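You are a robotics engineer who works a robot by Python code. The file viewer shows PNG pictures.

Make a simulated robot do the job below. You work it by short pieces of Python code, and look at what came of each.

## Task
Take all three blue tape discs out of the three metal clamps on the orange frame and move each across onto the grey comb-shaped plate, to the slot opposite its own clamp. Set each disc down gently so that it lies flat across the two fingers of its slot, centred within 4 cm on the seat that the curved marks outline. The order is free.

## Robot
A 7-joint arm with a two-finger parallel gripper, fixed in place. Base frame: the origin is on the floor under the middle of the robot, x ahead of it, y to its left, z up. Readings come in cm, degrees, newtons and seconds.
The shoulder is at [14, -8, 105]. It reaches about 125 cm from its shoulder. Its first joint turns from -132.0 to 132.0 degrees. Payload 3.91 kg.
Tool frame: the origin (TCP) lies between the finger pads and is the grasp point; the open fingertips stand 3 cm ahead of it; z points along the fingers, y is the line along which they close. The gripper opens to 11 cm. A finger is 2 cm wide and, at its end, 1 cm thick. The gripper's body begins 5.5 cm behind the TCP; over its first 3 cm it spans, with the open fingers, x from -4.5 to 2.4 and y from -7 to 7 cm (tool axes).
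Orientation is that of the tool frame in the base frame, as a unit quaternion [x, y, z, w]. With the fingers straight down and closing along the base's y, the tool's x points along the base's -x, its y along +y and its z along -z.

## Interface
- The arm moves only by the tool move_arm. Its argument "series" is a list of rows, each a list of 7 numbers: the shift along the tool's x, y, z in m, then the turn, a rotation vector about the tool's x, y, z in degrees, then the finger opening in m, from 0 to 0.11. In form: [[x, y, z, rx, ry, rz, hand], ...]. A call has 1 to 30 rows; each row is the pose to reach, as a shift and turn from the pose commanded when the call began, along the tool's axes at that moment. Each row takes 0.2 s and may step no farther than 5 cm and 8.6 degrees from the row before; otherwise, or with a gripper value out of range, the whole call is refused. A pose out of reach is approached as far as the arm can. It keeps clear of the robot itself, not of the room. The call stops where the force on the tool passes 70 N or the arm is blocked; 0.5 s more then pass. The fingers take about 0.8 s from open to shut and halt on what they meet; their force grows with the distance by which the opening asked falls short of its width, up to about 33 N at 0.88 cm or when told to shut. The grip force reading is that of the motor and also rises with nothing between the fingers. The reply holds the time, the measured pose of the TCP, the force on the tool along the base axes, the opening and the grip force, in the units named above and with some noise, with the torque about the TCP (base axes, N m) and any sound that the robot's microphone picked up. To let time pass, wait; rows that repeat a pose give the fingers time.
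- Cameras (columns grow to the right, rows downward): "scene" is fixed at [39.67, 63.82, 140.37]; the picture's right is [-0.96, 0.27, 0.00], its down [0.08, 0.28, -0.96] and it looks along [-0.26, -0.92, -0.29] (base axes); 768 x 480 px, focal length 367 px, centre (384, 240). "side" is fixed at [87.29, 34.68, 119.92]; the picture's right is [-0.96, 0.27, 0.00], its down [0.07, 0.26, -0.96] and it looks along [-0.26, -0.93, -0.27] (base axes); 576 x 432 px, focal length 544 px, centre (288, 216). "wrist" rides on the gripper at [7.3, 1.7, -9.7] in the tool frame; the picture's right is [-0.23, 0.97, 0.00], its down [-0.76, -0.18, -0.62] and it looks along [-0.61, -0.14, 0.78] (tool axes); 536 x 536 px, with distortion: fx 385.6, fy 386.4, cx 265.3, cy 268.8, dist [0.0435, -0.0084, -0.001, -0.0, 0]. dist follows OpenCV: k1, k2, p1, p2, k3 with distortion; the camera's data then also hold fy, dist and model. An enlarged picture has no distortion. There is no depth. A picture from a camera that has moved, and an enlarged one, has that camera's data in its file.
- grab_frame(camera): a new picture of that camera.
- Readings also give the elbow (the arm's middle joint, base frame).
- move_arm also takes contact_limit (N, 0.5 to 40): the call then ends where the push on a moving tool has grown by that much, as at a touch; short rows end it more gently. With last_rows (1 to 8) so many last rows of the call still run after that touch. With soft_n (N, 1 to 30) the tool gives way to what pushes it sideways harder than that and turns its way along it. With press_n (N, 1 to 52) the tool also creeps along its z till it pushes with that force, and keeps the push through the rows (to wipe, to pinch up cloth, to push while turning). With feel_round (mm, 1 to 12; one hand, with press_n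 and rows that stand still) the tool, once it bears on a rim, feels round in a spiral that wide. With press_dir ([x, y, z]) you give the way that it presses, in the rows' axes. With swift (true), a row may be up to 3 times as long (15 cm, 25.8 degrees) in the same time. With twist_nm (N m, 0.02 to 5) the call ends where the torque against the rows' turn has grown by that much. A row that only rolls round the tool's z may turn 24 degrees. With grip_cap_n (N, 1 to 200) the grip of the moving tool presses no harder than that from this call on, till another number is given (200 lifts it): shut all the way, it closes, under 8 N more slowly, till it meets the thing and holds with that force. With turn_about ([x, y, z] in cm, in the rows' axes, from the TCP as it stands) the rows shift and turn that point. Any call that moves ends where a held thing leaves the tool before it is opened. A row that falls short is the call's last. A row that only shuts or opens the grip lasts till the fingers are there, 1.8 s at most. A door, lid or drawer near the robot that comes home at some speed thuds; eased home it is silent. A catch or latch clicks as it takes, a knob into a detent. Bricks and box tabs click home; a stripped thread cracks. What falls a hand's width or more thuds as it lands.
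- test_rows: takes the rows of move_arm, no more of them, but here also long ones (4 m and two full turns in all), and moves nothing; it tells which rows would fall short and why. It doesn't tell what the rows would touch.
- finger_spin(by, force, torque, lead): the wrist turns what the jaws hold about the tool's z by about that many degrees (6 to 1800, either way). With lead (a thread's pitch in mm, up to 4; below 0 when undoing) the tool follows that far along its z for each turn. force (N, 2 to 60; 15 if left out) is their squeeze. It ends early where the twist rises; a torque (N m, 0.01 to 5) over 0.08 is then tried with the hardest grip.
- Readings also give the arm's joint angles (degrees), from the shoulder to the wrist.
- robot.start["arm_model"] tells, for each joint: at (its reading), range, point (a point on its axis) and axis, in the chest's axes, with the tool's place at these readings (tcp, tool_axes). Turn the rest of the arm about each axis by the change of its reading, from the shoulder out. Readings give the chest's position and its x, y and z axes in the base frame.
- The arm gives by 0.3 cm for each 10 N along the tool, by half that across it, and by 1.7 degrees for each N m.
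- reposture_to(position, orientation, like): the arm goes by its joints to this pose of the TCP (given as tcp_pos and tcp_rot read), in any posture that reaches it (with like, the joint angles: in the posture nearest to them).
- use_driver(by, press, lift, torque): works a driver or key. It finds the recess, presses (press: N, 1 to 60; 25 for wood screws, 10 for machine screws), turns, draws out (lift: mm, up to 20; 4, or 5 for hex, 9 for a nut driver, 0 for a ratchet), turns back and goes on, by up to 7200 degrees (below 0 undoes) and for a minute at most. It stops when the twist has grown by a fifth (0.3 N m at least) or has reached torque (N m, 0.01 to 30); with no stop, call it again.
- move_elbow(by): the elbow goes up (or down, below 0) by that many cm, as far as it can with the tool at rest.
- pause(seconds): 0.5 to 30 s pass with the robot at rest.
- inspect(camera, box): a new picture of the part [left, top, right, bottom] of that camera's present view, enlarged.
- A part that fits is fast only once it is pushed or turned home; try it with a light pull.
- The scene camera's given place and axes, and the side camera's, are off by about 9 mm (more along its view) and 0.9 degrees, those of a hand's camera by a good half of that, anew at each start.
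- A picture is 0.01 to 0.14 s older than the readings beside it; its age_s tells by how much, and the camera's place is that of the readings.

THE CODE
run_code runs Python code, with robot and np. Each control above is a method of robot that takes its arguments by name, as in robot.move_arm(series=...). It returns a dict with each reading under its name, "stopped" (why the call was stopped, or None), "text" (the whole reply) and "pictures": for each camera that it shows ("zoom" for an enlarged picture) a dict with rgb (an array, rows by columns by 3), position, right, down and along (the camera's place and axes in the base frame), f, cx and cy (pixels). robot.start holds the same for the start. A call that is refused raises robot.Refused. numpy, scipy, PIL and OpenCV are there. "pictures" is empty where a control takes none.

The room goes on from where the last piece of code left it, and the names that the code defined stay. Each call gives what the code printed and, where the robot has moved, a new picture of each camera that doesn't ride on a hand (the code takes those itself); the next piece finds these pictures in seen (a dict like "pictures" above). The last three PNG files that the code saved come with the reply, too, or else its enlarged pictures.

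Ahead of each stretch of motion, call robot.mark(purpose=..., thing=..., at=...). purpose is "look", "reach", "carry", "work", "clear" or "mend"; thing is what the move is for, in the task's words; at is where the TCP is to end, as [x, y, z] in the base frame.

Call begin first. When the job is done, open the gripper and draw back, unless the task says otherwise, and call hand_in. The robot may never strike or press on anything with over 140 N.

Request:
begin()

```text
The code runs in /workdir/runs/start0.
clock: 0.0
tcp_pos: [17.47, -52.38, 110.11]
tcp_rot: [0.0, 1.0, -0.001, 0.0]
ft_force: [0.7, -0.4, 0.0]
ft_torque: [0.0, -0.03, -0.01]
gripper_width: 11.0
grasp_force: 0.1
joint angles: [83.8, -1.3, -1.7, 131.0, -0.1, 50.3, -85.5]
elbow: [14.17, -11.25, 159.4]
chest position: [13.98, -0.02, 104.96]
chest axes: [[1.0, -0.0002, 0.0], [0.0002, 1.0, 0.0001], [0.0, -0.0001, 1.0]]
at 0 s; pictures: scene, side
```

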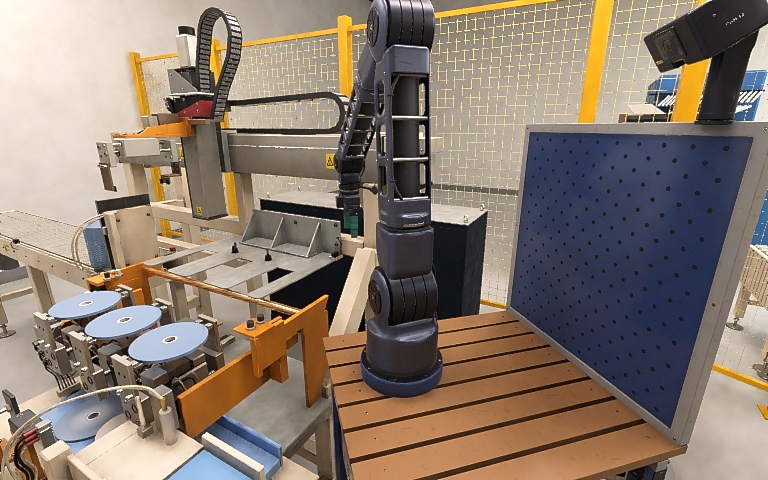

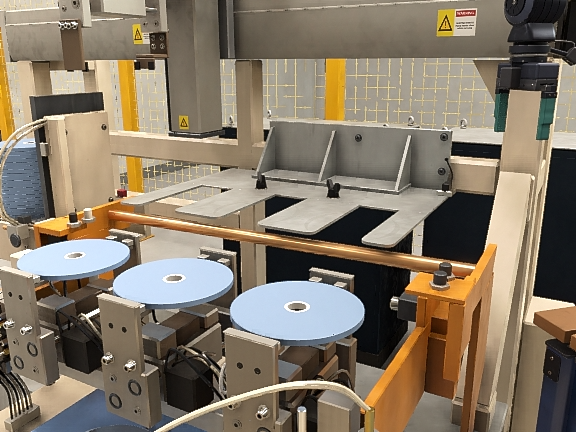

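```python
print(robot.start.keys())
for k,v in robot.start.items():
    if k!='pictures': print(k, v)
for k,v in robot.start['pictures'].items():
    print(k,{a:b for a,b in v.items() if a!='rgb'})
r1=robot.inspect(camera='side', box=[0,200,200,350])
r2=robot.inspect(camera='side', box=[190,230,400,390])
r3=robot.inspect(camera='side', box=[110,110,470,270])
print(r1['text'])
```

```text
dict_keys(['stopped', 'text', 'clock', 'tcp_pos', 'tcp_rot', 'ft_force', 'ft_torque', 'gripper_width', 'grasp_force', 'joint angles', 'elbow', 'chest position', 'chest axes', 'pictures', 'arm_model'])
stopped None
text clock: 0.0
tcp_pos: [17.47, -52.38, 110.11]
tcp_rot: [0.0, 1.0, -0.001, 0.0]
ft_force: [0.7, -0.4, 0.0]
ft_torque: [0.0, -0.03, -0.01]
gripper_width: 11.0
grasp_force: 0.1
joint angles: [83.8, -1.3, -1.7, 131.0, -0.1, 50.3, -85.5]
elbow: [14.17, -11.25, 159.4]
chest position: [13.98, -0.02, 104.96]
chest axes: [[1.0, -0.0002, 0.0], [0.0002, 1.0, 0.0001], [0.0, -0.0001, 1.0]]
clock 0.0
tcp_pos [17.47, -52.38, 110.11]
tcp_rot [0.0, 1.0, -0.001, 0.0]
ft_force [0.7, -0.4, 0.0]
ft_torque [0.0, -0.03, -0.01]
gripper_width 11.0
grasp_force 0.1
joint angles [83.8, -1.3, -1.7, 131.0, -0.1, 50.3, -85.5]
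elbow [14.17, -11.25, 159.4]
chest position [13.98, -0.02, 104.96]
chest axes [[1.0, -0.0002, 0.0], [0.0002, 1.0, 0.0001], [0.0, -0.0001, 1.0]]
arm_model {'at': [83.84, -1.28, -1.67, 131.01, -0.05, 50.27, -85.46], 'range': [[-129.0, 129.0], [-84.0, 118.0], [-147.0, 147.0], [2.0, 147.0], [-164.0, 164.0], [-115.0, 115.0], [-172.0, 172.0]], 'point': [[0.0, -7.99, -16.98], [0.0, -7.99, 0.02], [-0.04, -7.63, 16.24], [0.22, -11.23, 54.19], [1.41, -26.32, 47.4], [3.47, -52.34, 25.71], [3.47, -52.34, 18.71]], 'axis': [[0.0, -0.0001, -1.0], [0.9942, 0.1073, 0.0], [-0.0024, 0.0223, 0.9997], [0.9969, 0.0784, 0.0007], [0.0607, -0.7667, -0.6391], [0.9969, 0.079, 0.0], [0.0, -0.0001, -1.0]], 'slides': [False, False, False, False, False, False, False], 'tcp': [3.47, -52.35, 5.21], 'tool_axes': [[-1.0, 0.0001, 0.0], [0.0001, 1.0, -0.0001], [0.0, -0.0001, -1.0]]}
scene {'position': array([ 39.67,  63.82, 140.37]), 'right': array([-0.9629,  0.2697,  0.    ]), 'down': array([ 0.079 ,  0.2821, -0.9561]), 'along': array([-0.2579, -0.9207, -0.293 ]), 'f': 366.9, 'cx': 384.0, 'cy': 240.0, 'age_s': 0.083}
wrist {'position': array([ 10.08, -50.54, 119.82]), 'right': array([ 2.278e-01,  9.738e-01, -5.000e-04]), 'down': array([ 0.762 , -0.1779,  0.6227]), 'along': array([ 0.6062, -0.1422, -0.7825]), 'f': 385.6, 'cx': 265.3, 'cy': 268.8, 'fy': 386.4, 'dist': array([ 0.0435, -0.0084, -0.001 , -0.    ,  0.    ]), 'model': 'radial', 'age_s': 0.029}
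side {'position': array([ 87.29,  34.68, 119.92]), 'right': array([-0.9622,  0.2722,  0.    ]), 'down': array([ 0.0741,  0.2619, -0.9623]), 'along': array([-0.2619, -0.9259, -0.2721]), 'f': 543.7, 'cx': 288.0, 'cy': 216.0, 'age_s': 0.049}
2.88 times; it has an f, cx and cy of its own
at 0 s; pictures: 002_zoom.png, 003_zoom.png, 004_zoom.png
```

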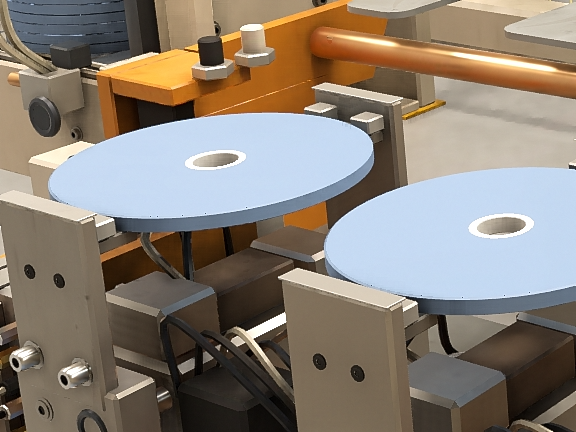

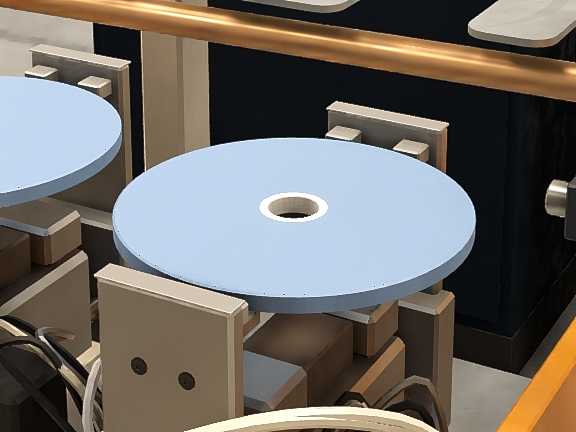

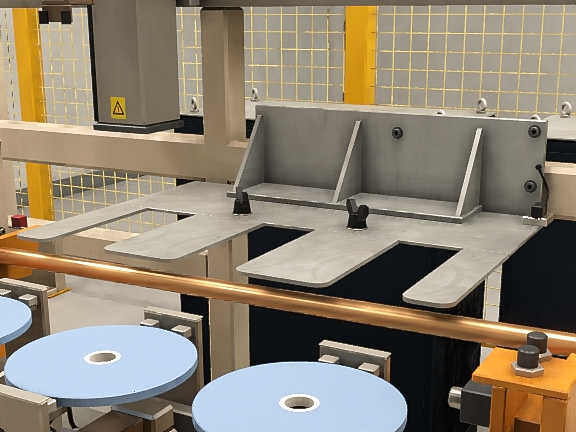

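```python
s1=robot.inspect(camera='scene', box=[20,270,230,400])
s2=robot.inspect(camera='scene', box=[130,190,370,340])
w=robot.grab_frame(camera='wrist')
from PIL import Image
def save(p,name,scale=1):
    im=Image.fromarray(p['rgb'])
    if scale!=1: im=im.resize((int(im.width*scale),int(im.height*scale)),Image.LANCZOS)
    im.save(name)
save(s1['pictures']['zoom'],'a.png',1.5);save(s2['pictures']['zoom'],'b.png',1.5);save(w['pictures']['wrist'],'c.png')
print({a:b for a,b in s1['pictures']['zoom'].items() if a!='rgb'},s1['pictures']['zoom']['rgb'].shape)
```

```text
{'position': array([ 39.67,  63.82, 140.37]), 'right': array([-0.9629,  0.2697,  0.    ]), 'down': array([ 0.079 ,  0.2821, -0.9561]), 'along': array([-0.2579, -0.9207, -0.293 ]), 'f': 1341.7, 'cx': 1331.2, 'cy': -107.4, 'age_s': 0.083} (480, 768, 3)
at 0 s; pictures: a.png, b.png, c.png
```

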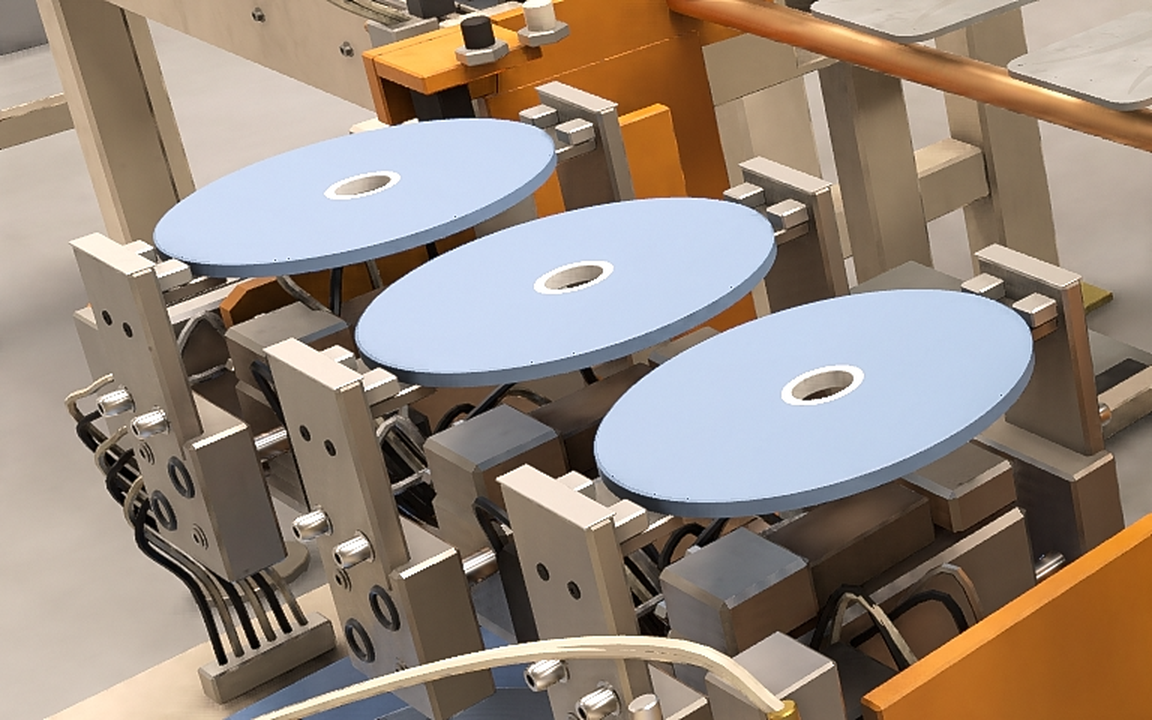

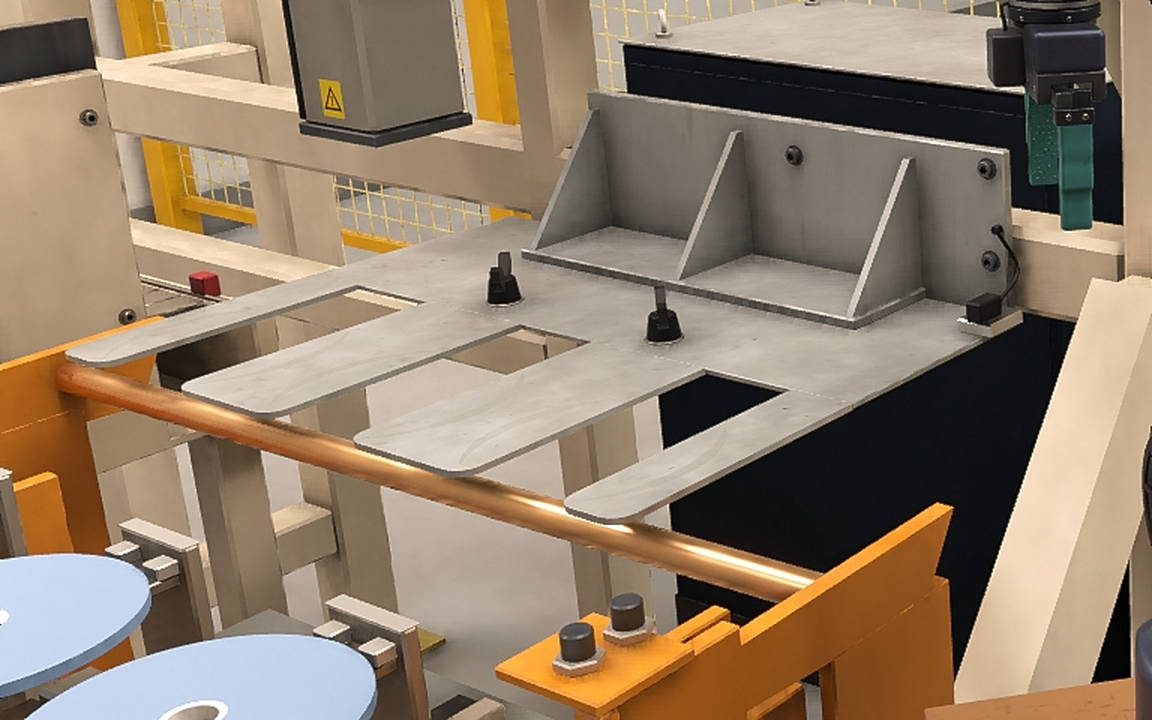

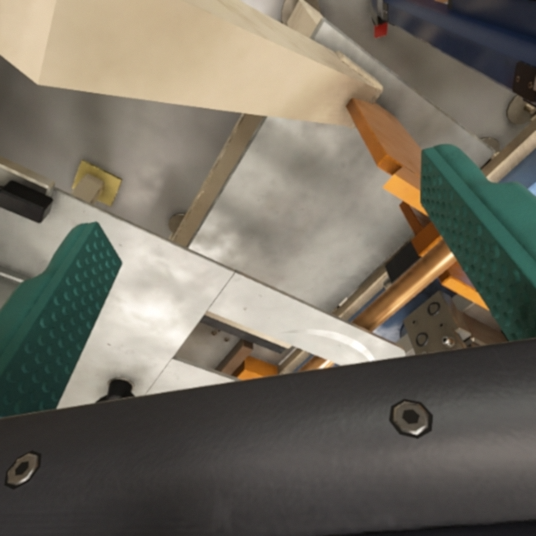

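```python
def ray(p,u,v):
    d=p['along']+p['right']*(u-p['cx'])/p['f']+p['down']*(v-p['cy'])/p.get('fy',p['f'])
    return np.array(p['position'],float), d/np.linalg.norm(d)
def tri(*rs):
    A=np.zeros((3,3));b=np.zeros(3)
    for o,d in rs:
        M=np.eye(3)-np.outer(d,d);A+=M;b+=M@o
    x=np.linalg.solve(A,b)
    return x,[round(float(np.linalg.norm(np.cross(x-o,d))),2) for o,d in rs]
def onz(p,u,v,z):
    o,d=ray(p,u,v);return o+d*(z-o[2])/d[2]
def proj(p,X):
    X=np.array(X,float)-p['position']
    z=X@p['along']
    return np.array([p['cx']+p['f']*(X@p['right'])/z,p['cy']+p.get('fy',p['f'])*(X@p['down'])/z]).T
np.set_printoptions(precision=2,suppress=True)
S1=s1['pictures']['zoom'];S2=s2['pictures']['zoom'];R1,R2,R3=[r['pictures']['zoom'] for r in (r1,r2,r3)]
print('d1',tri(ray(S1,822/1.5,384/1.5),ray(R2,294,206)))
print('d2',tri(ray(S1,573/1.5,277/1.5),ray(R1,501,225)))
print('d3',tri(ray(S1,362/1.5,185/1.5),ray(R1,215,159)))
for n,a,b in [('slot1 back far',(705,369),(399,240)),('slot1 back near',(789,390),(463,248)),('slot2 back far',(522,325),(263,223)),('slot2 back near',(590,342),(315,230)),('slot3 far',(360,286),(148,207)),('slot3 near',(423,302),(196,214)),('backplate top near',(1007,150),(547,118)),('backplate top far',(589,93),(256,105)),('bolt',(576,630),(528,349)),('bolt2',(627,600),(537,334))]:
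    print(n,tri(ray(S2,a[0]/1.5,a[1]/1.5),ray(R3,*b)))
z1=robot.inspect(camera='scene', box=[190,245,318,325])
z2=robot.inspect(camera='scene', box=[135,230,263,310])
z3=robot.inspect(camera='side', box=[250,160,450,260])
save(z1['pictures']['zoom'],'a.png',1.5);save(z2['pictures']['zoom'],'b.png',1.5);save(z3['pictures']['zoom'],'c.png',2)
```

```text
d1 (array([ 68.94, -26.16,  90.38]), [0.36, 0.36])
d2 (array([ 83.3 , -40.18,  90.32]), [0.38, 0.38])
d3 (array([ 98.02, -54.62,  90.28]), [0.42, 0.42])
slot1 back far (array([ 43.47, -66.24,  91.78]), [0.33, 0.33])
slot1 back near (array([ 37.57, -59.93,  91.9 ]), [0.31, 0.31])
slot2 back far (array([ 57.8 , -81.22,  91.51]), [0.33, 0.33])
slot2 back near (array([ 52.17, -74.79,  91.72]), [0.39, 0.39])
slot3 far (array([ 72.19, -95.29,  91.66]), [0.29, 0.29])
slot3 near (array([ 66.13, -88.19,  91.87]), [0.4, 0.4])
backplate top near (array([ 19.06, -72.62, 105.8 ]), [0.14, 0.14])
backplate top far (array([  52.63, -105.56,  105.41]), [0.27, 0.27])
bolt (array([ 49.91, -24.28,  93.52]), [0.33, 0.33])
bolt2 (array([ 47.46, -26.91,  93.58]), [0.29, 0.29])
at 0 s; pictures: a.png, b.png, c.png
```

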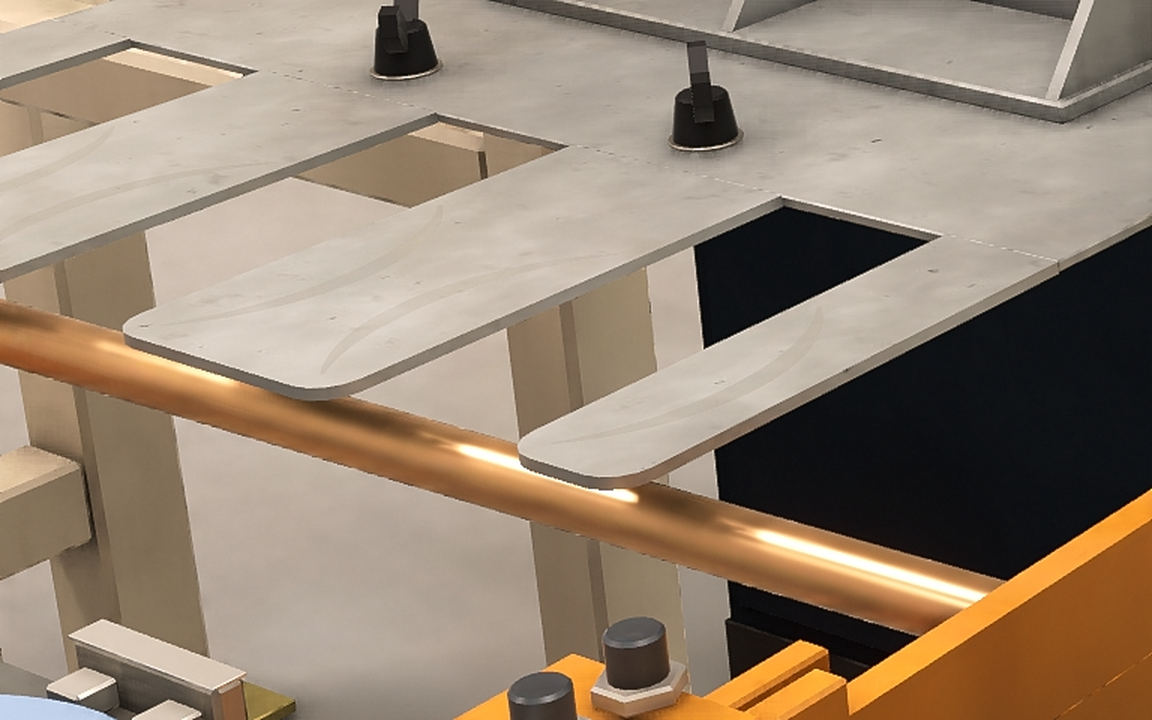

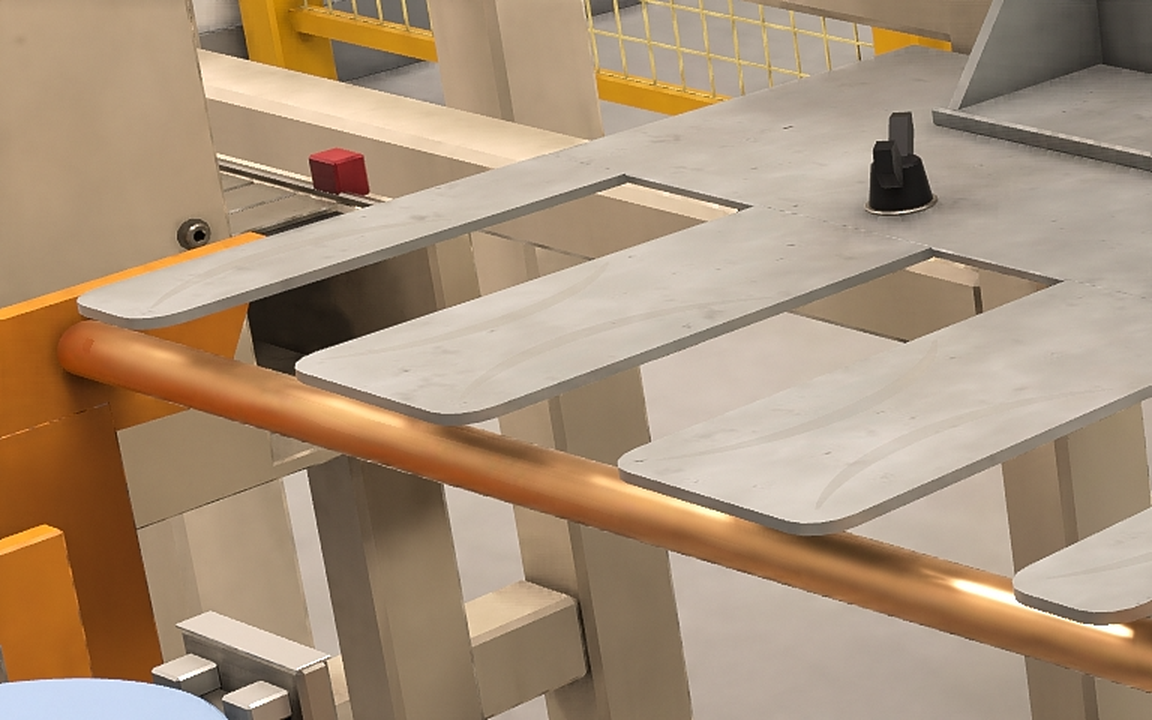

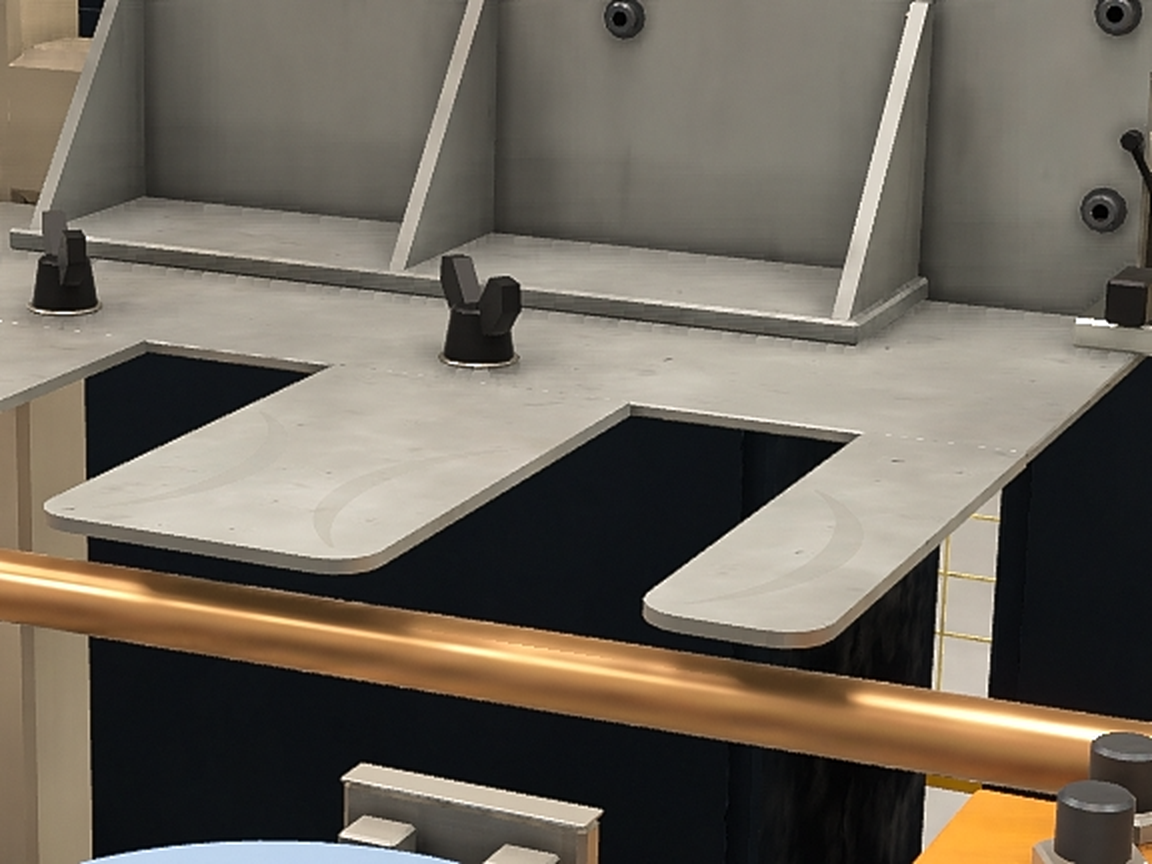

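```python
import cv2
from PIL import ImageDraw
O=np.array([68.94,-26.16,0]);U=np.array([98.02-68.94,-54.62+26.16,0]);U/=np.linalg.norm(U);V=np.array([U[1],-U[0],0]);Z=np.array([0,0,1.])
print(U,V)
def M(u,v,z): return O+U*u+V*v+Z*z
def toM(X): X=np.array(X)-O; return np.array([X@U,X@V,X[...,2]]).T
def projd(p,X):
    X=np.array(X,float)-p['position']; z=X@p['along']; x=(X@p['right'])/z; y=(X@p['down'])/z
    if 'dist' in p:
        k1,k2,p1,p2,k3=p['dist']; r2=x*x+y*y; r2c=np.minimum(r2,2.0); k=1+k1*r2c+k2*r2c**2+k3*r2c**3
        x,y=x*k+2*p1*x*y+p2*(r2+2*x*x), y*k+p1*(r2+2*y*y)+2*p2*x*y
    return np.stack([np.where(z>0,p['cx']+p['f']*x,-1e4),p['cy']+p.get('fy',p['f'])*y],-1)
def rect(p,z,ur,vr,s=12,grid=5,gain=None):
    us=np.arange(ur[1],ur[0],-1/s);vs=np.arange(vr[1],vr[0],-1/s)
    uu,vv=np.meshgrid(us,vs)
    X=O+uu[...,None]*U+vv[...,None]*V+Z*z
    q=projd(p,X).astype(np.float32)
    im=cv2.remap(p['rgb'],q[...,0],q[...,1],cv2.INTER_CUBIC)
    if gain: im=np.clip((im.astype(float)-gain[0])*255/(gain[1]-gain[0]),0,255).astype(np.uint8)
    im=Image.fromarray(im);d=ImageDraw.Draw(im,'RGBA')
    for u in np.arange(np.ceil(ur[0]/grid)*grid,ur[1],grid):
        x=(ur[1]-u)*s;d.line([x,0,x,im.height],fill=(255,0,0,70));d.text((x+2,2),'%g'%u,fill=(255,0,0,255))
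    for v in np.arange(np.ceil(vr[0]/grid)*grid,vr[1],grid):
        y=(vr[1]-v)*s;d.line([0,y,im.width,y],fill=(255,0,0,70));d.text((2,y+2),'%g'%v,fill=(255,0,0,255))
    return im
rect(S1,90.33,(-16,56),(-18,18),15).save('a.png')
rect(S2,91.75,(-16,56),(15,60),15,gain=(130,215)).save('b.png')
rect(R3,91.75,(-16,56),(15,60),15,gain=(110,200)).save('c.png')
```

```text
[ 0.71 -0.7   0.  ] [-0.7  -0.71  0.  ]
at 0 s; pictures: a.png, b.png, c.png
```

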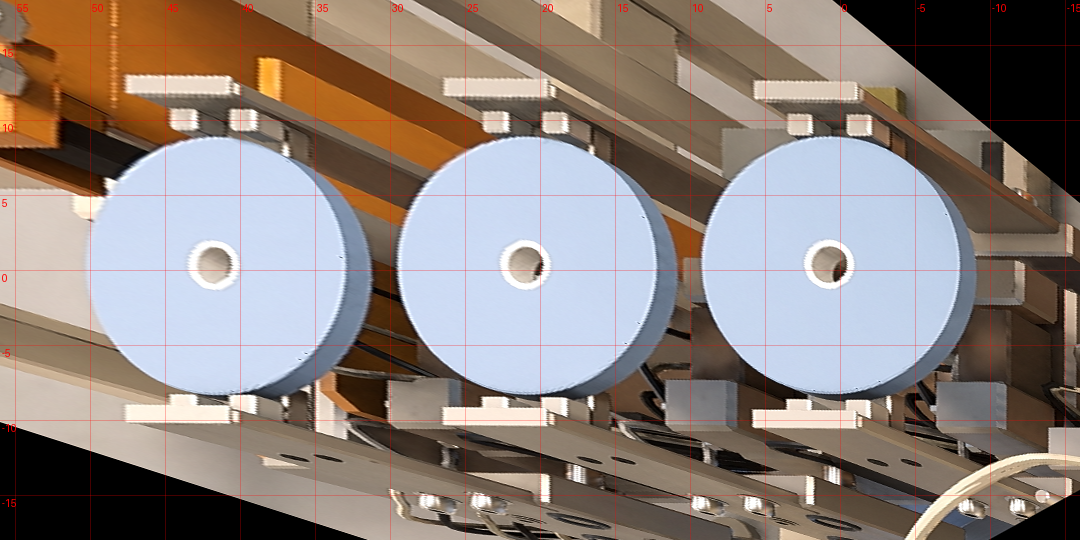

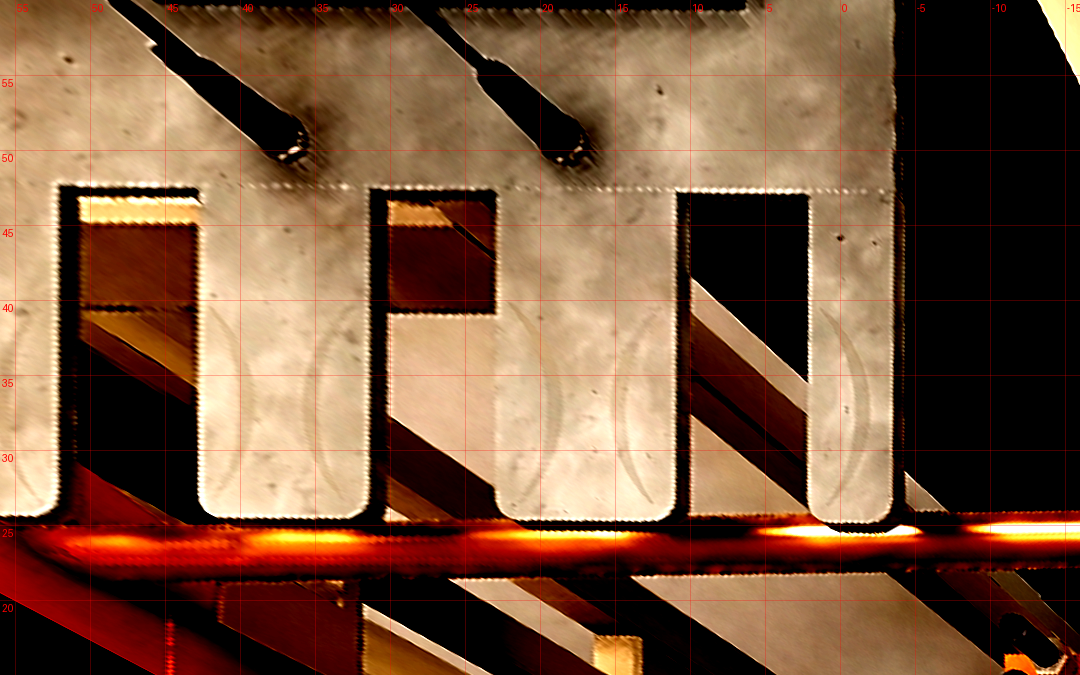

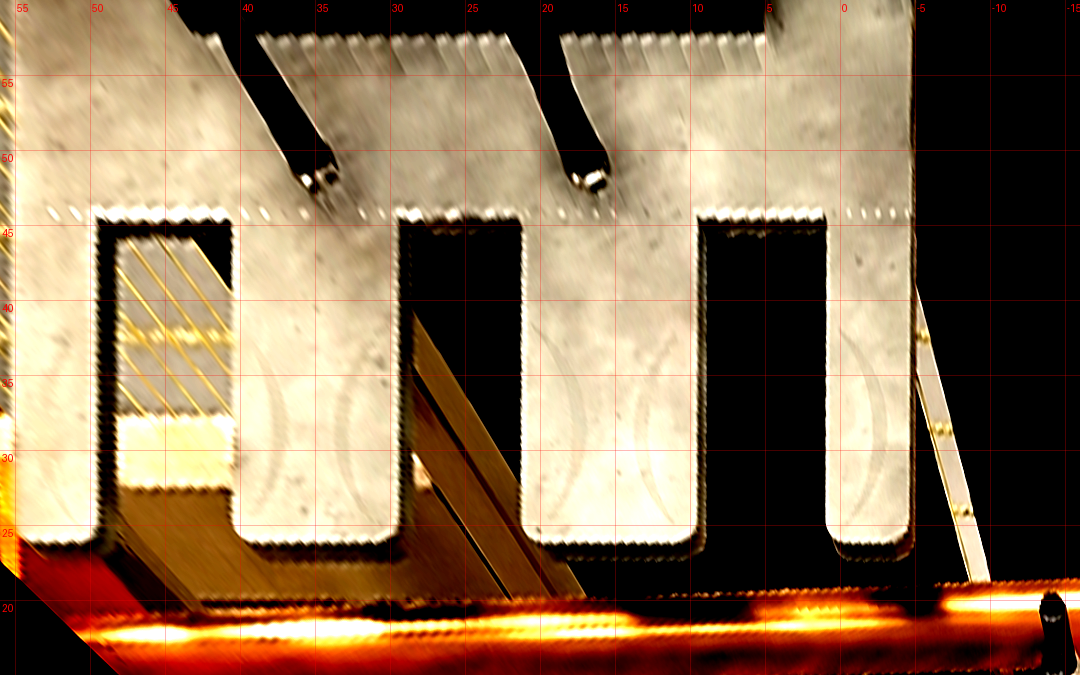

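```python
g1=robot.inspect(camera='side', box=[470,70,576,150])
g2=robot.inspect(camera='scene', box=[300,170,428,250])
g3=robot.inspect(camera='side', box=[270,258,366,330])
save(g1['pictures']['zoom'],'a.png',2);save(g2['pictures']['zoom'],'b.png',1.5);save(g3['pictures']['zoom'],'c.png',2)
```

```text
at 0 s; pictures: a.png, b.png, c.png
```

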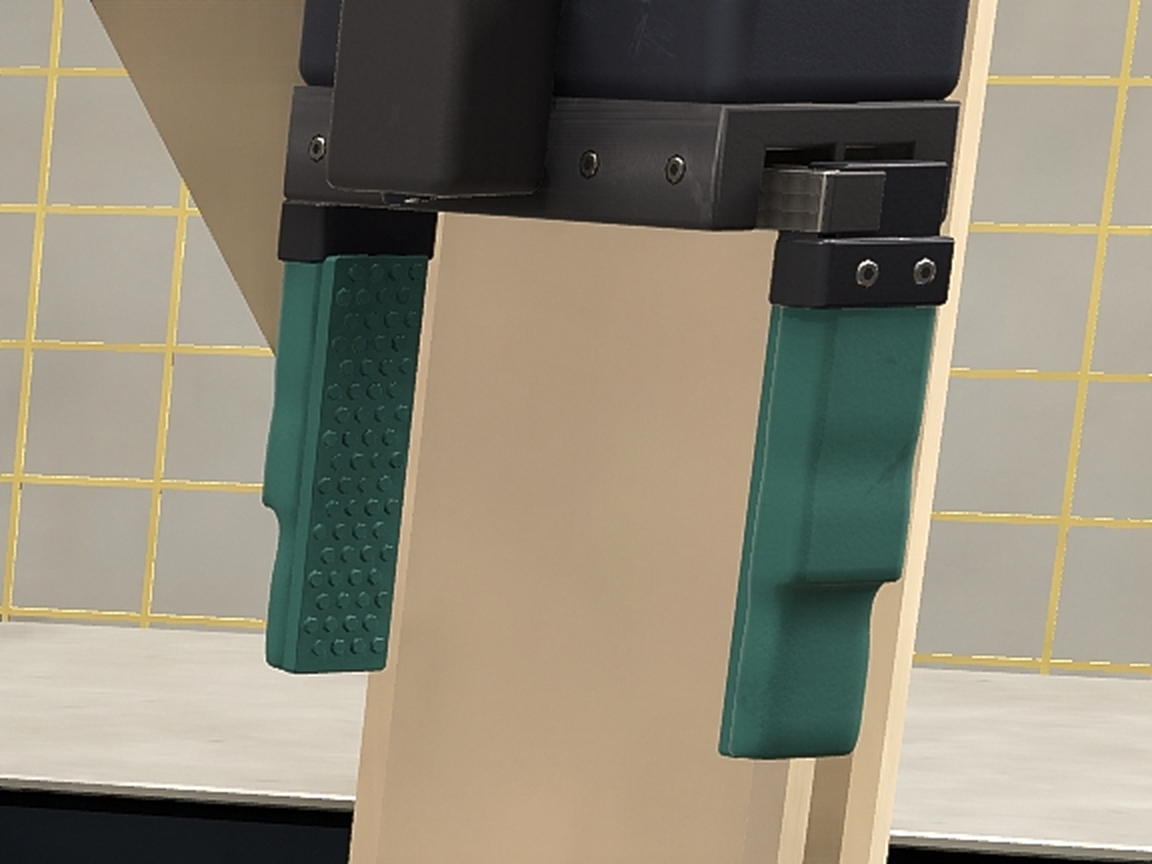

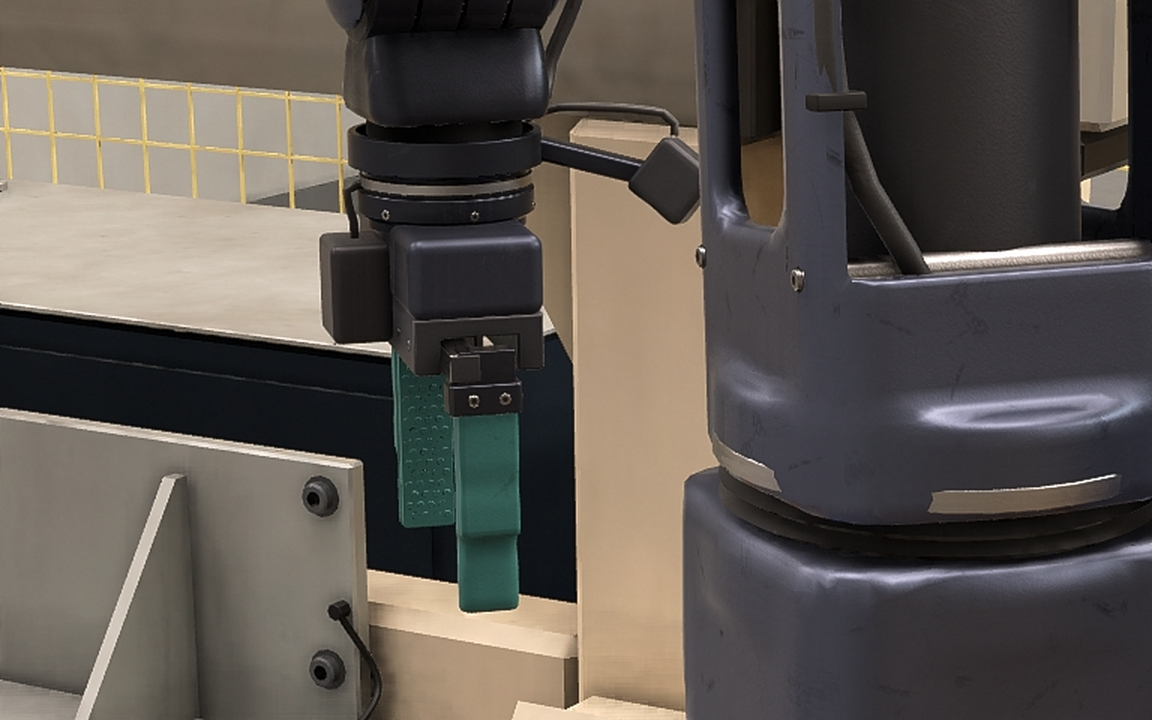

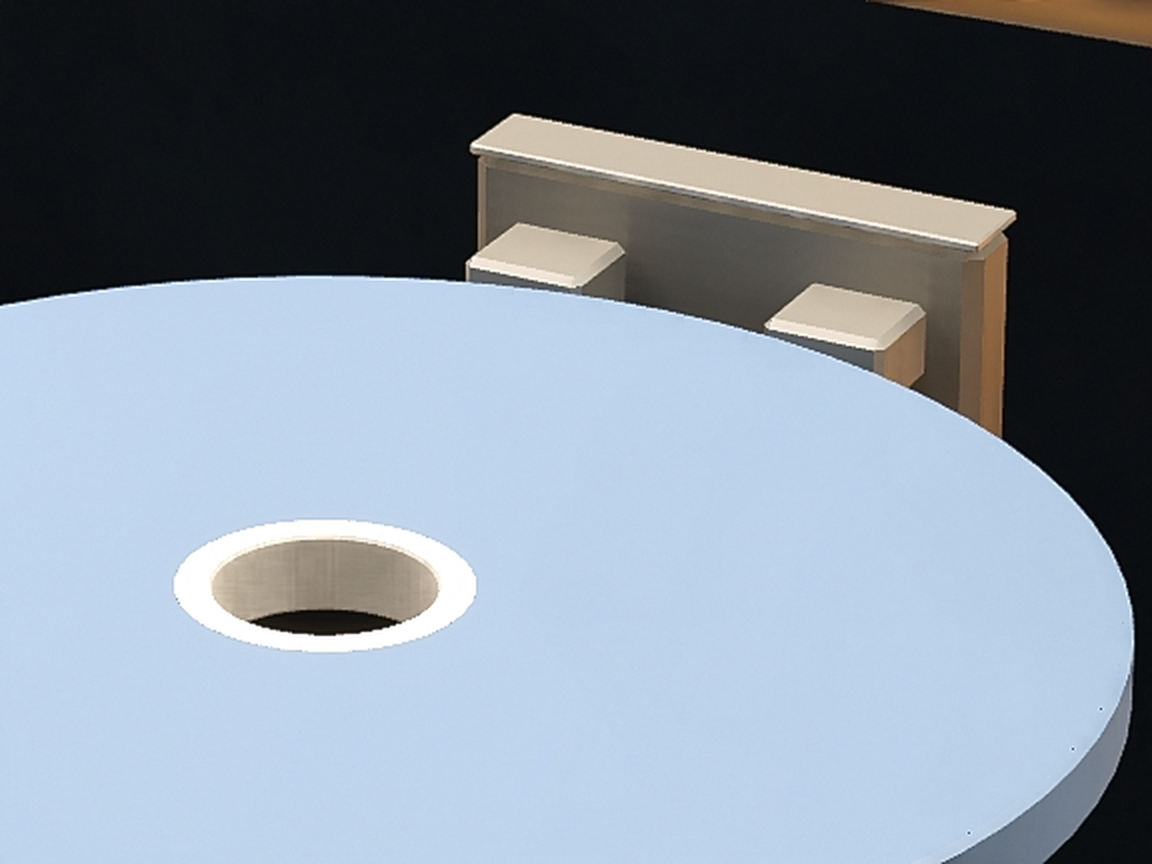

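```python
G1=g1['pictures']['zoom'];G2=g2['pictures']['zoom'];G3=g3['pictures']['zoom']
SC=robot.start['pictures']['scene'];SD=robot.start['pictures']['side']
t=np.array(robot.start['tcp_pos'])
for sy in (1,-1):
    for sx in (1,-1):
        X=t+[sx*1,sy*5.5,-3]
        print(sx,sy,proj(G1,X)*2,proj(G2,X)*1.5, projd(w['pictures']['wrist'],X))
print('far finger +x corner',tri(ray(G1,296/2,672/2),ray(G2,403/1.5,527/1.5)),t+[1,-5.5,-3])
print('far finger -x corner',tri(ray(G1,385/2,668/2),ray(G2,455/1.5,524/1.5)),t+[-1,-5.5,-3])
for n,a,b in [('column warn',(199,210),(184,123)),('column bottom corner',(208,220),(202,138)),('warn2',(330,161),(445,22)),('hang tip',(110,191),(73,70))]:
    X,e=tri(ray(SC,*a),ray(SD,*b));print(n,X,e,toM(X))
o1=robot.inspect(camera='scene', box=[70,80,310,230])
o2=robot.inspect(camera='side', box=[0,0,260,195])
save(o1['pictures']['zoom'],'a.png',1.5);save(o2['pictures']['zoom'],'b.png',2)
wz=robot.inspect(camera='wrist', box=[0,100,536,440]);save(wz['pictures']['zoom'],'c.png',2)
```

```text
1 1 [705.47 721.5 ] [489.83 598.9 ] [412.02 210.47]
-1 1 [807.   717.17] [545.04 594.6 ] [412.45 160.27]
1 -1 [288.42 644.97] [434.03 520.86] [139.28 263.55]
-1 -1 [382.38 641.42] [485.1  517.22] [116.76 223.2 ]
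far finger +x corner (array([ 19.94, -55.79, 107.22]), [0.3, 0.3]) [ 18.47 -57.88 107.11]
far finger -x corner (array([ 17.92, -55.99, 107.17]), [0.27, 0.27]) [ 16.47 -57.88 107.11]
column warn [  74.81 -108.57  105.46] [0.63, 0.63] [ 61.84  54.8  105.46]
column bottom corner [  70.92 -103.61  102.01] [0.52, 0.52] [ 55.58  53.97 102.01]
warn2 [ 21.54 -74.68 128.38] [0.18, 0.18] [  0.07  67.83 128.38]
hang tip [ 98.29 -87.28 118.62] [0.23, 0.23] [ 63.73  23.16 118.62]
at 0 s; pictures: a.png, b.png, c.png
```

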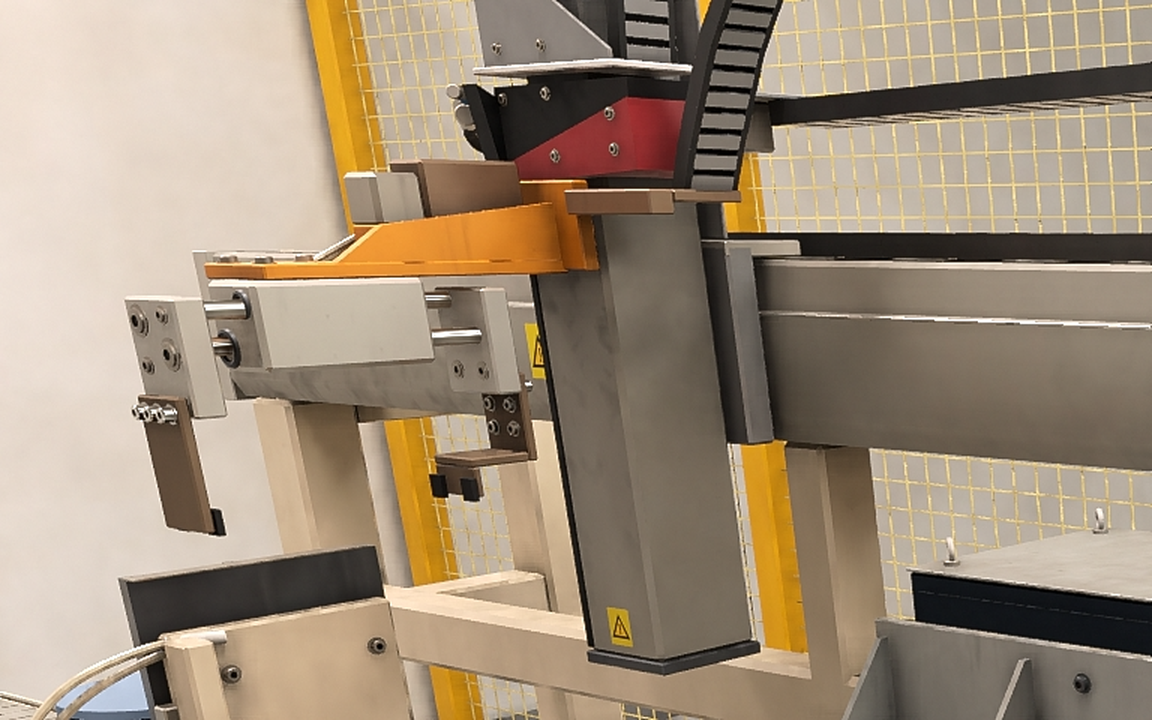

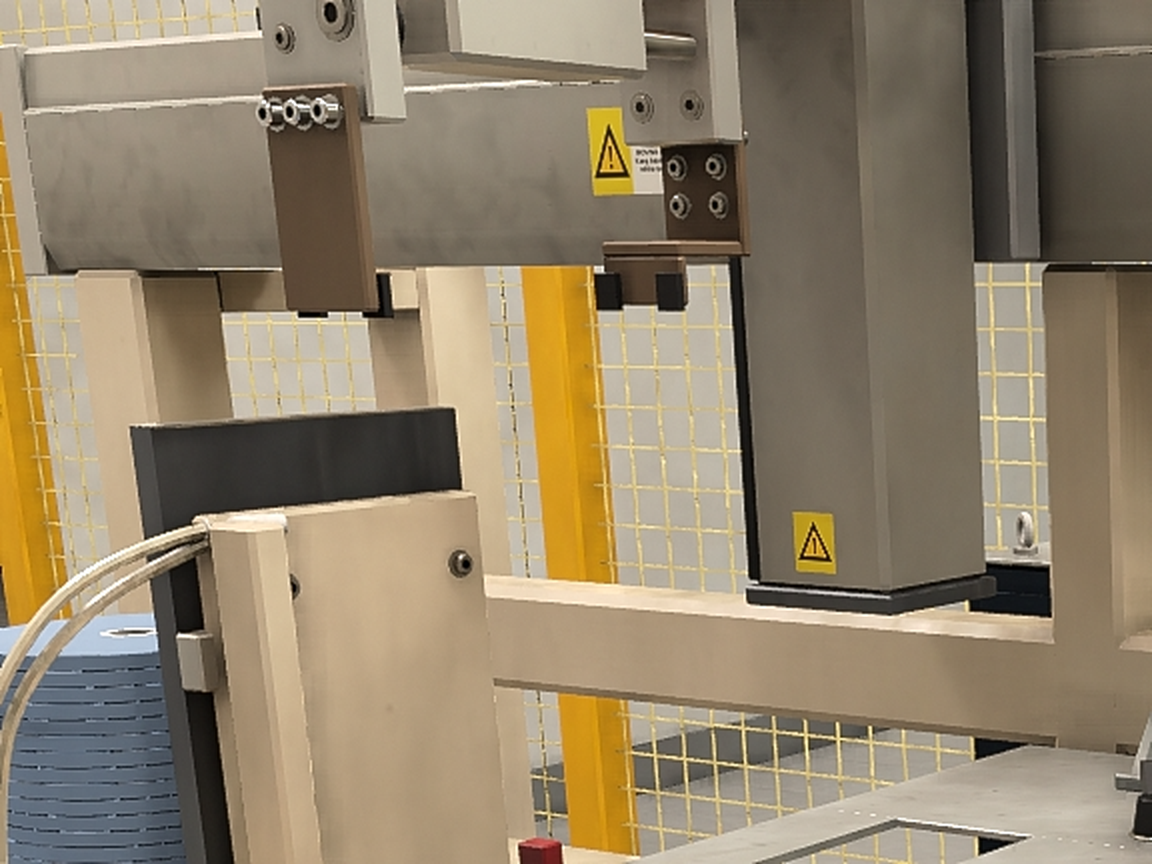

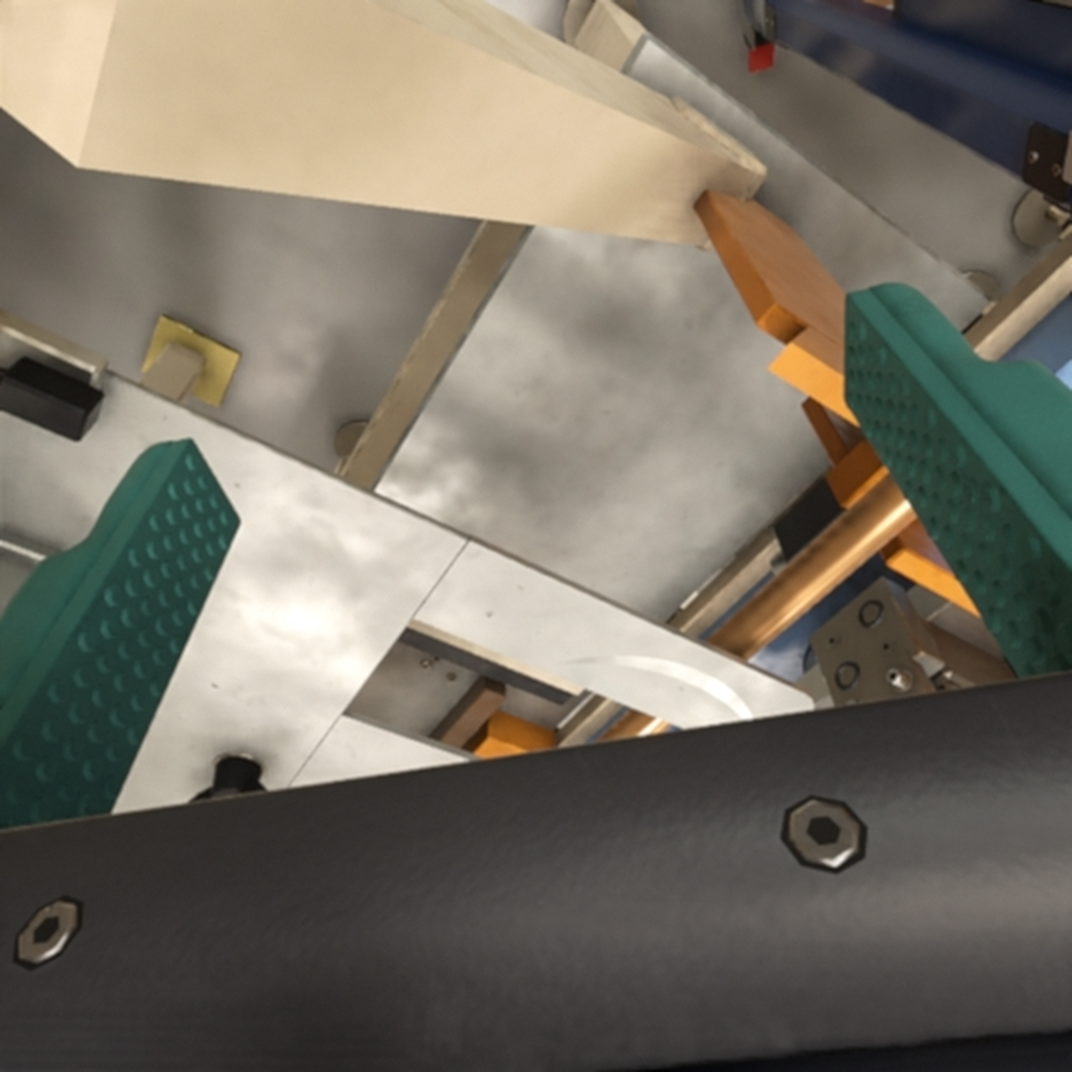

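```python
from scipy.spatial.transform import Rotation as Rot, Slerp
from scipy.interpolate import BSpline
R0=Rot.from_quat([0,1,0,0])
def Ryaw(deg): return Rot.from_euler('z',deg,degrees=True)*R0
state={'p':np.array(robot.start['tcp_pos'],float),'R':R0,'g':11.0}
def row(p,R,g):
    Ri=state['R'].inv()
    return [*map(float,Ri.apply(np.array(p)-state['p'])/100),*map(float,(Ri*R).as_rotvec(degrees=True)),float(min(0.11,max(0,g/100)))]
def plan(ctrl,R=None,g=None,step=4.0,n=None,turn=(0,0.9)):
    P=np.array([state['p'],*ctrl],float);k=min(2 if len(P)>4 else 3,len(P)-1)
    kn=np.r_[[0]*k,np.linspace(0,1,len(P)-k+1),[1]*k]
    C=BSpline(kn,P,k)(np.linspace(0,1,600));L=np.r_[0,np.cumsum(np.linalg.norm(np.diff(C,axis=0),axis=1))]
    R=R if R is not None else state['R'];g=state['g'] if g is None else g
    if n is None: n=int(min(30,max(3,np.ceil(L[-1]/step*1.45))))
    tt=(np.arange(n)+0.5)/n;v=np.sin(np.pi/2*np.minimum(1,np.minimum(tt,1-tt)/0.3))**1.5;s=np.cumsum(v)/v.sum()
    sl=Slerp([0,1],Rot.concatenate([state['R'],R]));out=[]
    for si in s:
        p=np.array([np.interp(si*L[-1],L,C[:,j]) for j in range(3)])
        a=float(np.clip((si-turn[0])/(turn[1]-turn[0]),0,1))
        out.append((p,sl(a),state['g']+(g-state['g'])*a))
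    return out
def run(pl,**kw):
    r=robot.move_arm(series=[row(*x) for x in pl],**kw)
    if r['stopped']: state.update(p=np.array(r['tcp_pos'],float),R=pl[-1][1],g=pl[-1][2])
    else: state.update(p=pl[-1][0],R=pl[-1][1],g=pl[-1][2])
    print(r['text']);print('cmd',state['p']);return r
off=np.array([-1.1,-1.6,0])
holes=[M(0,0,90.3)+off,M(20.3,0,90.3)+off,M(40.6,0,90.3)+off]
seats=[M(5.8,32.3,91.7)+off,M(26.1,32.3,91.7)+off,M(46.4,32.3,91.7)+off]
for h,s in zip(holes,seats):
    a=h-Ryaw(0).apply([0,4.7,1.5]);b=s-Ryaw(-44).apply([0,4.6,0.6])
    print(a,b,robot.test_rows(series=[row(a,Ryaw(0),8.6),row(a+[0,0,7],Ryaw(0),8.6),row(b+[0,0,6],Ryaw(-44),8.6),row(b,Ryaw(-44),8.6)])['text'])
T=holes[0]+[0,-4.75,6.5]
pl=plan([state['p']+(T-state['p'])*[0.5,0.5,0],T+[-3,-1.2,8],T],g=8.6)
for p,R,g in pl: print(p,round(g,2))
```

```text
[ 67.84 -32.46  91.8 ] [ 46.2  -58.21  92.3 ] every row is in reach
[ 82.35 -46.66  91.8 ] [ 60.71 -72.41  92.3 ] every row is in reach
[ 96.86 -60.86  91.8 ] [ 75.21 -86.61  92.3 ] every row is in reach
[ 17.62 -52.32 110.11] 10.99
[ 18.39 -52.02 110.11] 10.95
[ 19.93 -51.41 110.09] 10.88
[ 22.26 -50.49 110.05] 10.76
[ 25.22 -49.32 109.94] 10.61
[ 28.58 -48.   109.76] 10.45
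[ 32.03 -46.64 109.5 ] 10.27
[ 35.48 -45.28 109.16] 10.1
[ 38.93 -43.92 108.74] 9.93
[ 42.36 -42.57 108.23] 9.75
[ 45.78 -41.22 107.62] 9.58
[ 49.17 -39.88 106.9 ] 9.41
[ 52.55 -38.55 106.03] 9.23
[ 55.88 -37.24 105.01] 9.06
[ 59.14 -35.95 103.76] 8.89
[ 62.21 -34.74 102.28] 8.72
[ 64.74 -33.74 100.63] 8.6
[ 66.49 -33.05  98.99] 8.6
[ 67.43 -32.67  97.68] 8.6
[ 67.78 -32.53  96.95] 8.6
[ 67.84 -32.51  96.8 ] 8.6
at 0 s; pictures: scene, side
```

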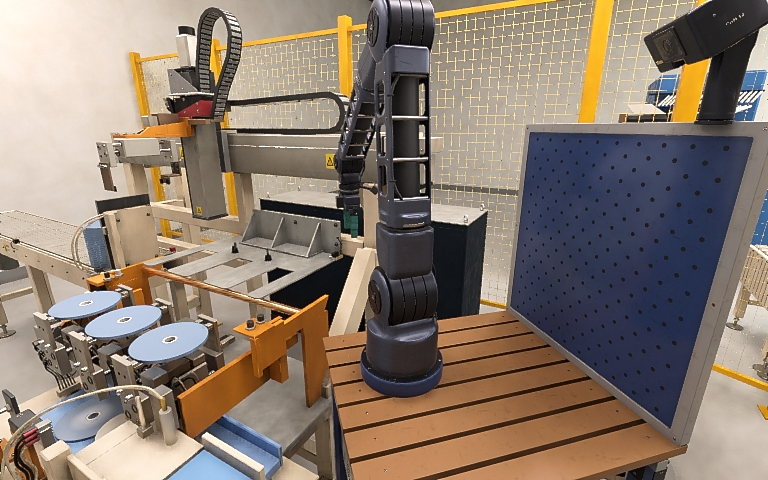

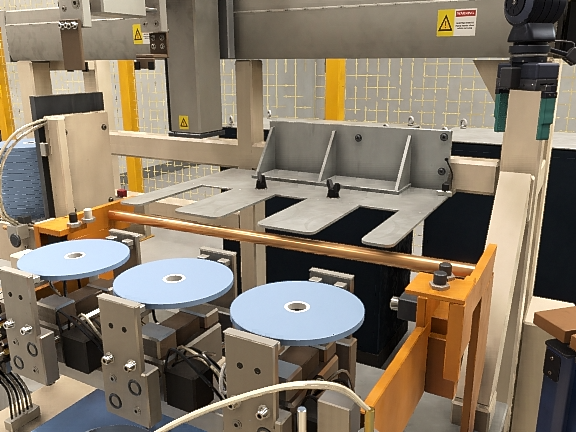

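```python
def zoomat(cam,X,k=6,px=None):
    P={'scene':SC,'side':SD}[cam];H,W=P['rgb'].shape[:2]
    u,v=proj(P,X) if px is None else px
    w_,h_=int(W/k),int(H/k);l=int(np.clip(u-w_/2,0,W-w_));t_=int(np.clip(v-h_/2,0,H-h_))
    return robot.inspect(camera=cam,box=[l,t_,l+w_,t_+h_])['pictures']['zoom']
HZ={(c,i):zoomat(c,M(20.3*i,0,90.33)) for c in ('scene','side') for i in range(3)}
robot.mark(purpose='reach',thing='first blue tape disc',at=[float(x) for x in holes[0]+[0,-4.75,1.5]])
r=run(pl)
h1=r;W1=robot.grab_frame(camera='wrist')['pictures']['wrist']
A1=zoomat('side',M(0,0,92.5)+[0,-4,0],5);B1=zoomat('scene',M(0,0,93)+[0,-4,0],6)
save(A1,'a.png',2);save(B1,'b.png',1.5);save(W1,'c.png',2)
```

```text
clock: 4.7
tcp_pos: [67.87, -32.56, 96.87]
tcp_rot: [-0.001, 1.0, 0.0, 0.0]
ft_force: [0.4, 0.5, -0.3]
ft_torque: [0.01, 0.01, 0.0]
gripper_width: 8.71
grasp_force: 0.0
joint angles: [43.4, 23.5, 22.3, 119.2, -13.6, 39.7, -12.4]
elbow: [33.48, -24.56, 153.18]
joints allow a turn about the tool's z of: [250.0, -200.0]
chest position: [13.99, -0.02, 104.96]
chest axes: [[1.0, -0.0003, -0.0001], [0.0003, 1.0, 0.0001], [0.0001, -0.0001, 1.0]]
cmd [ 67.84 -32.51  96.8 ]
at 5 s; pictures: scene, side, a.png, b.png, c.png
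```

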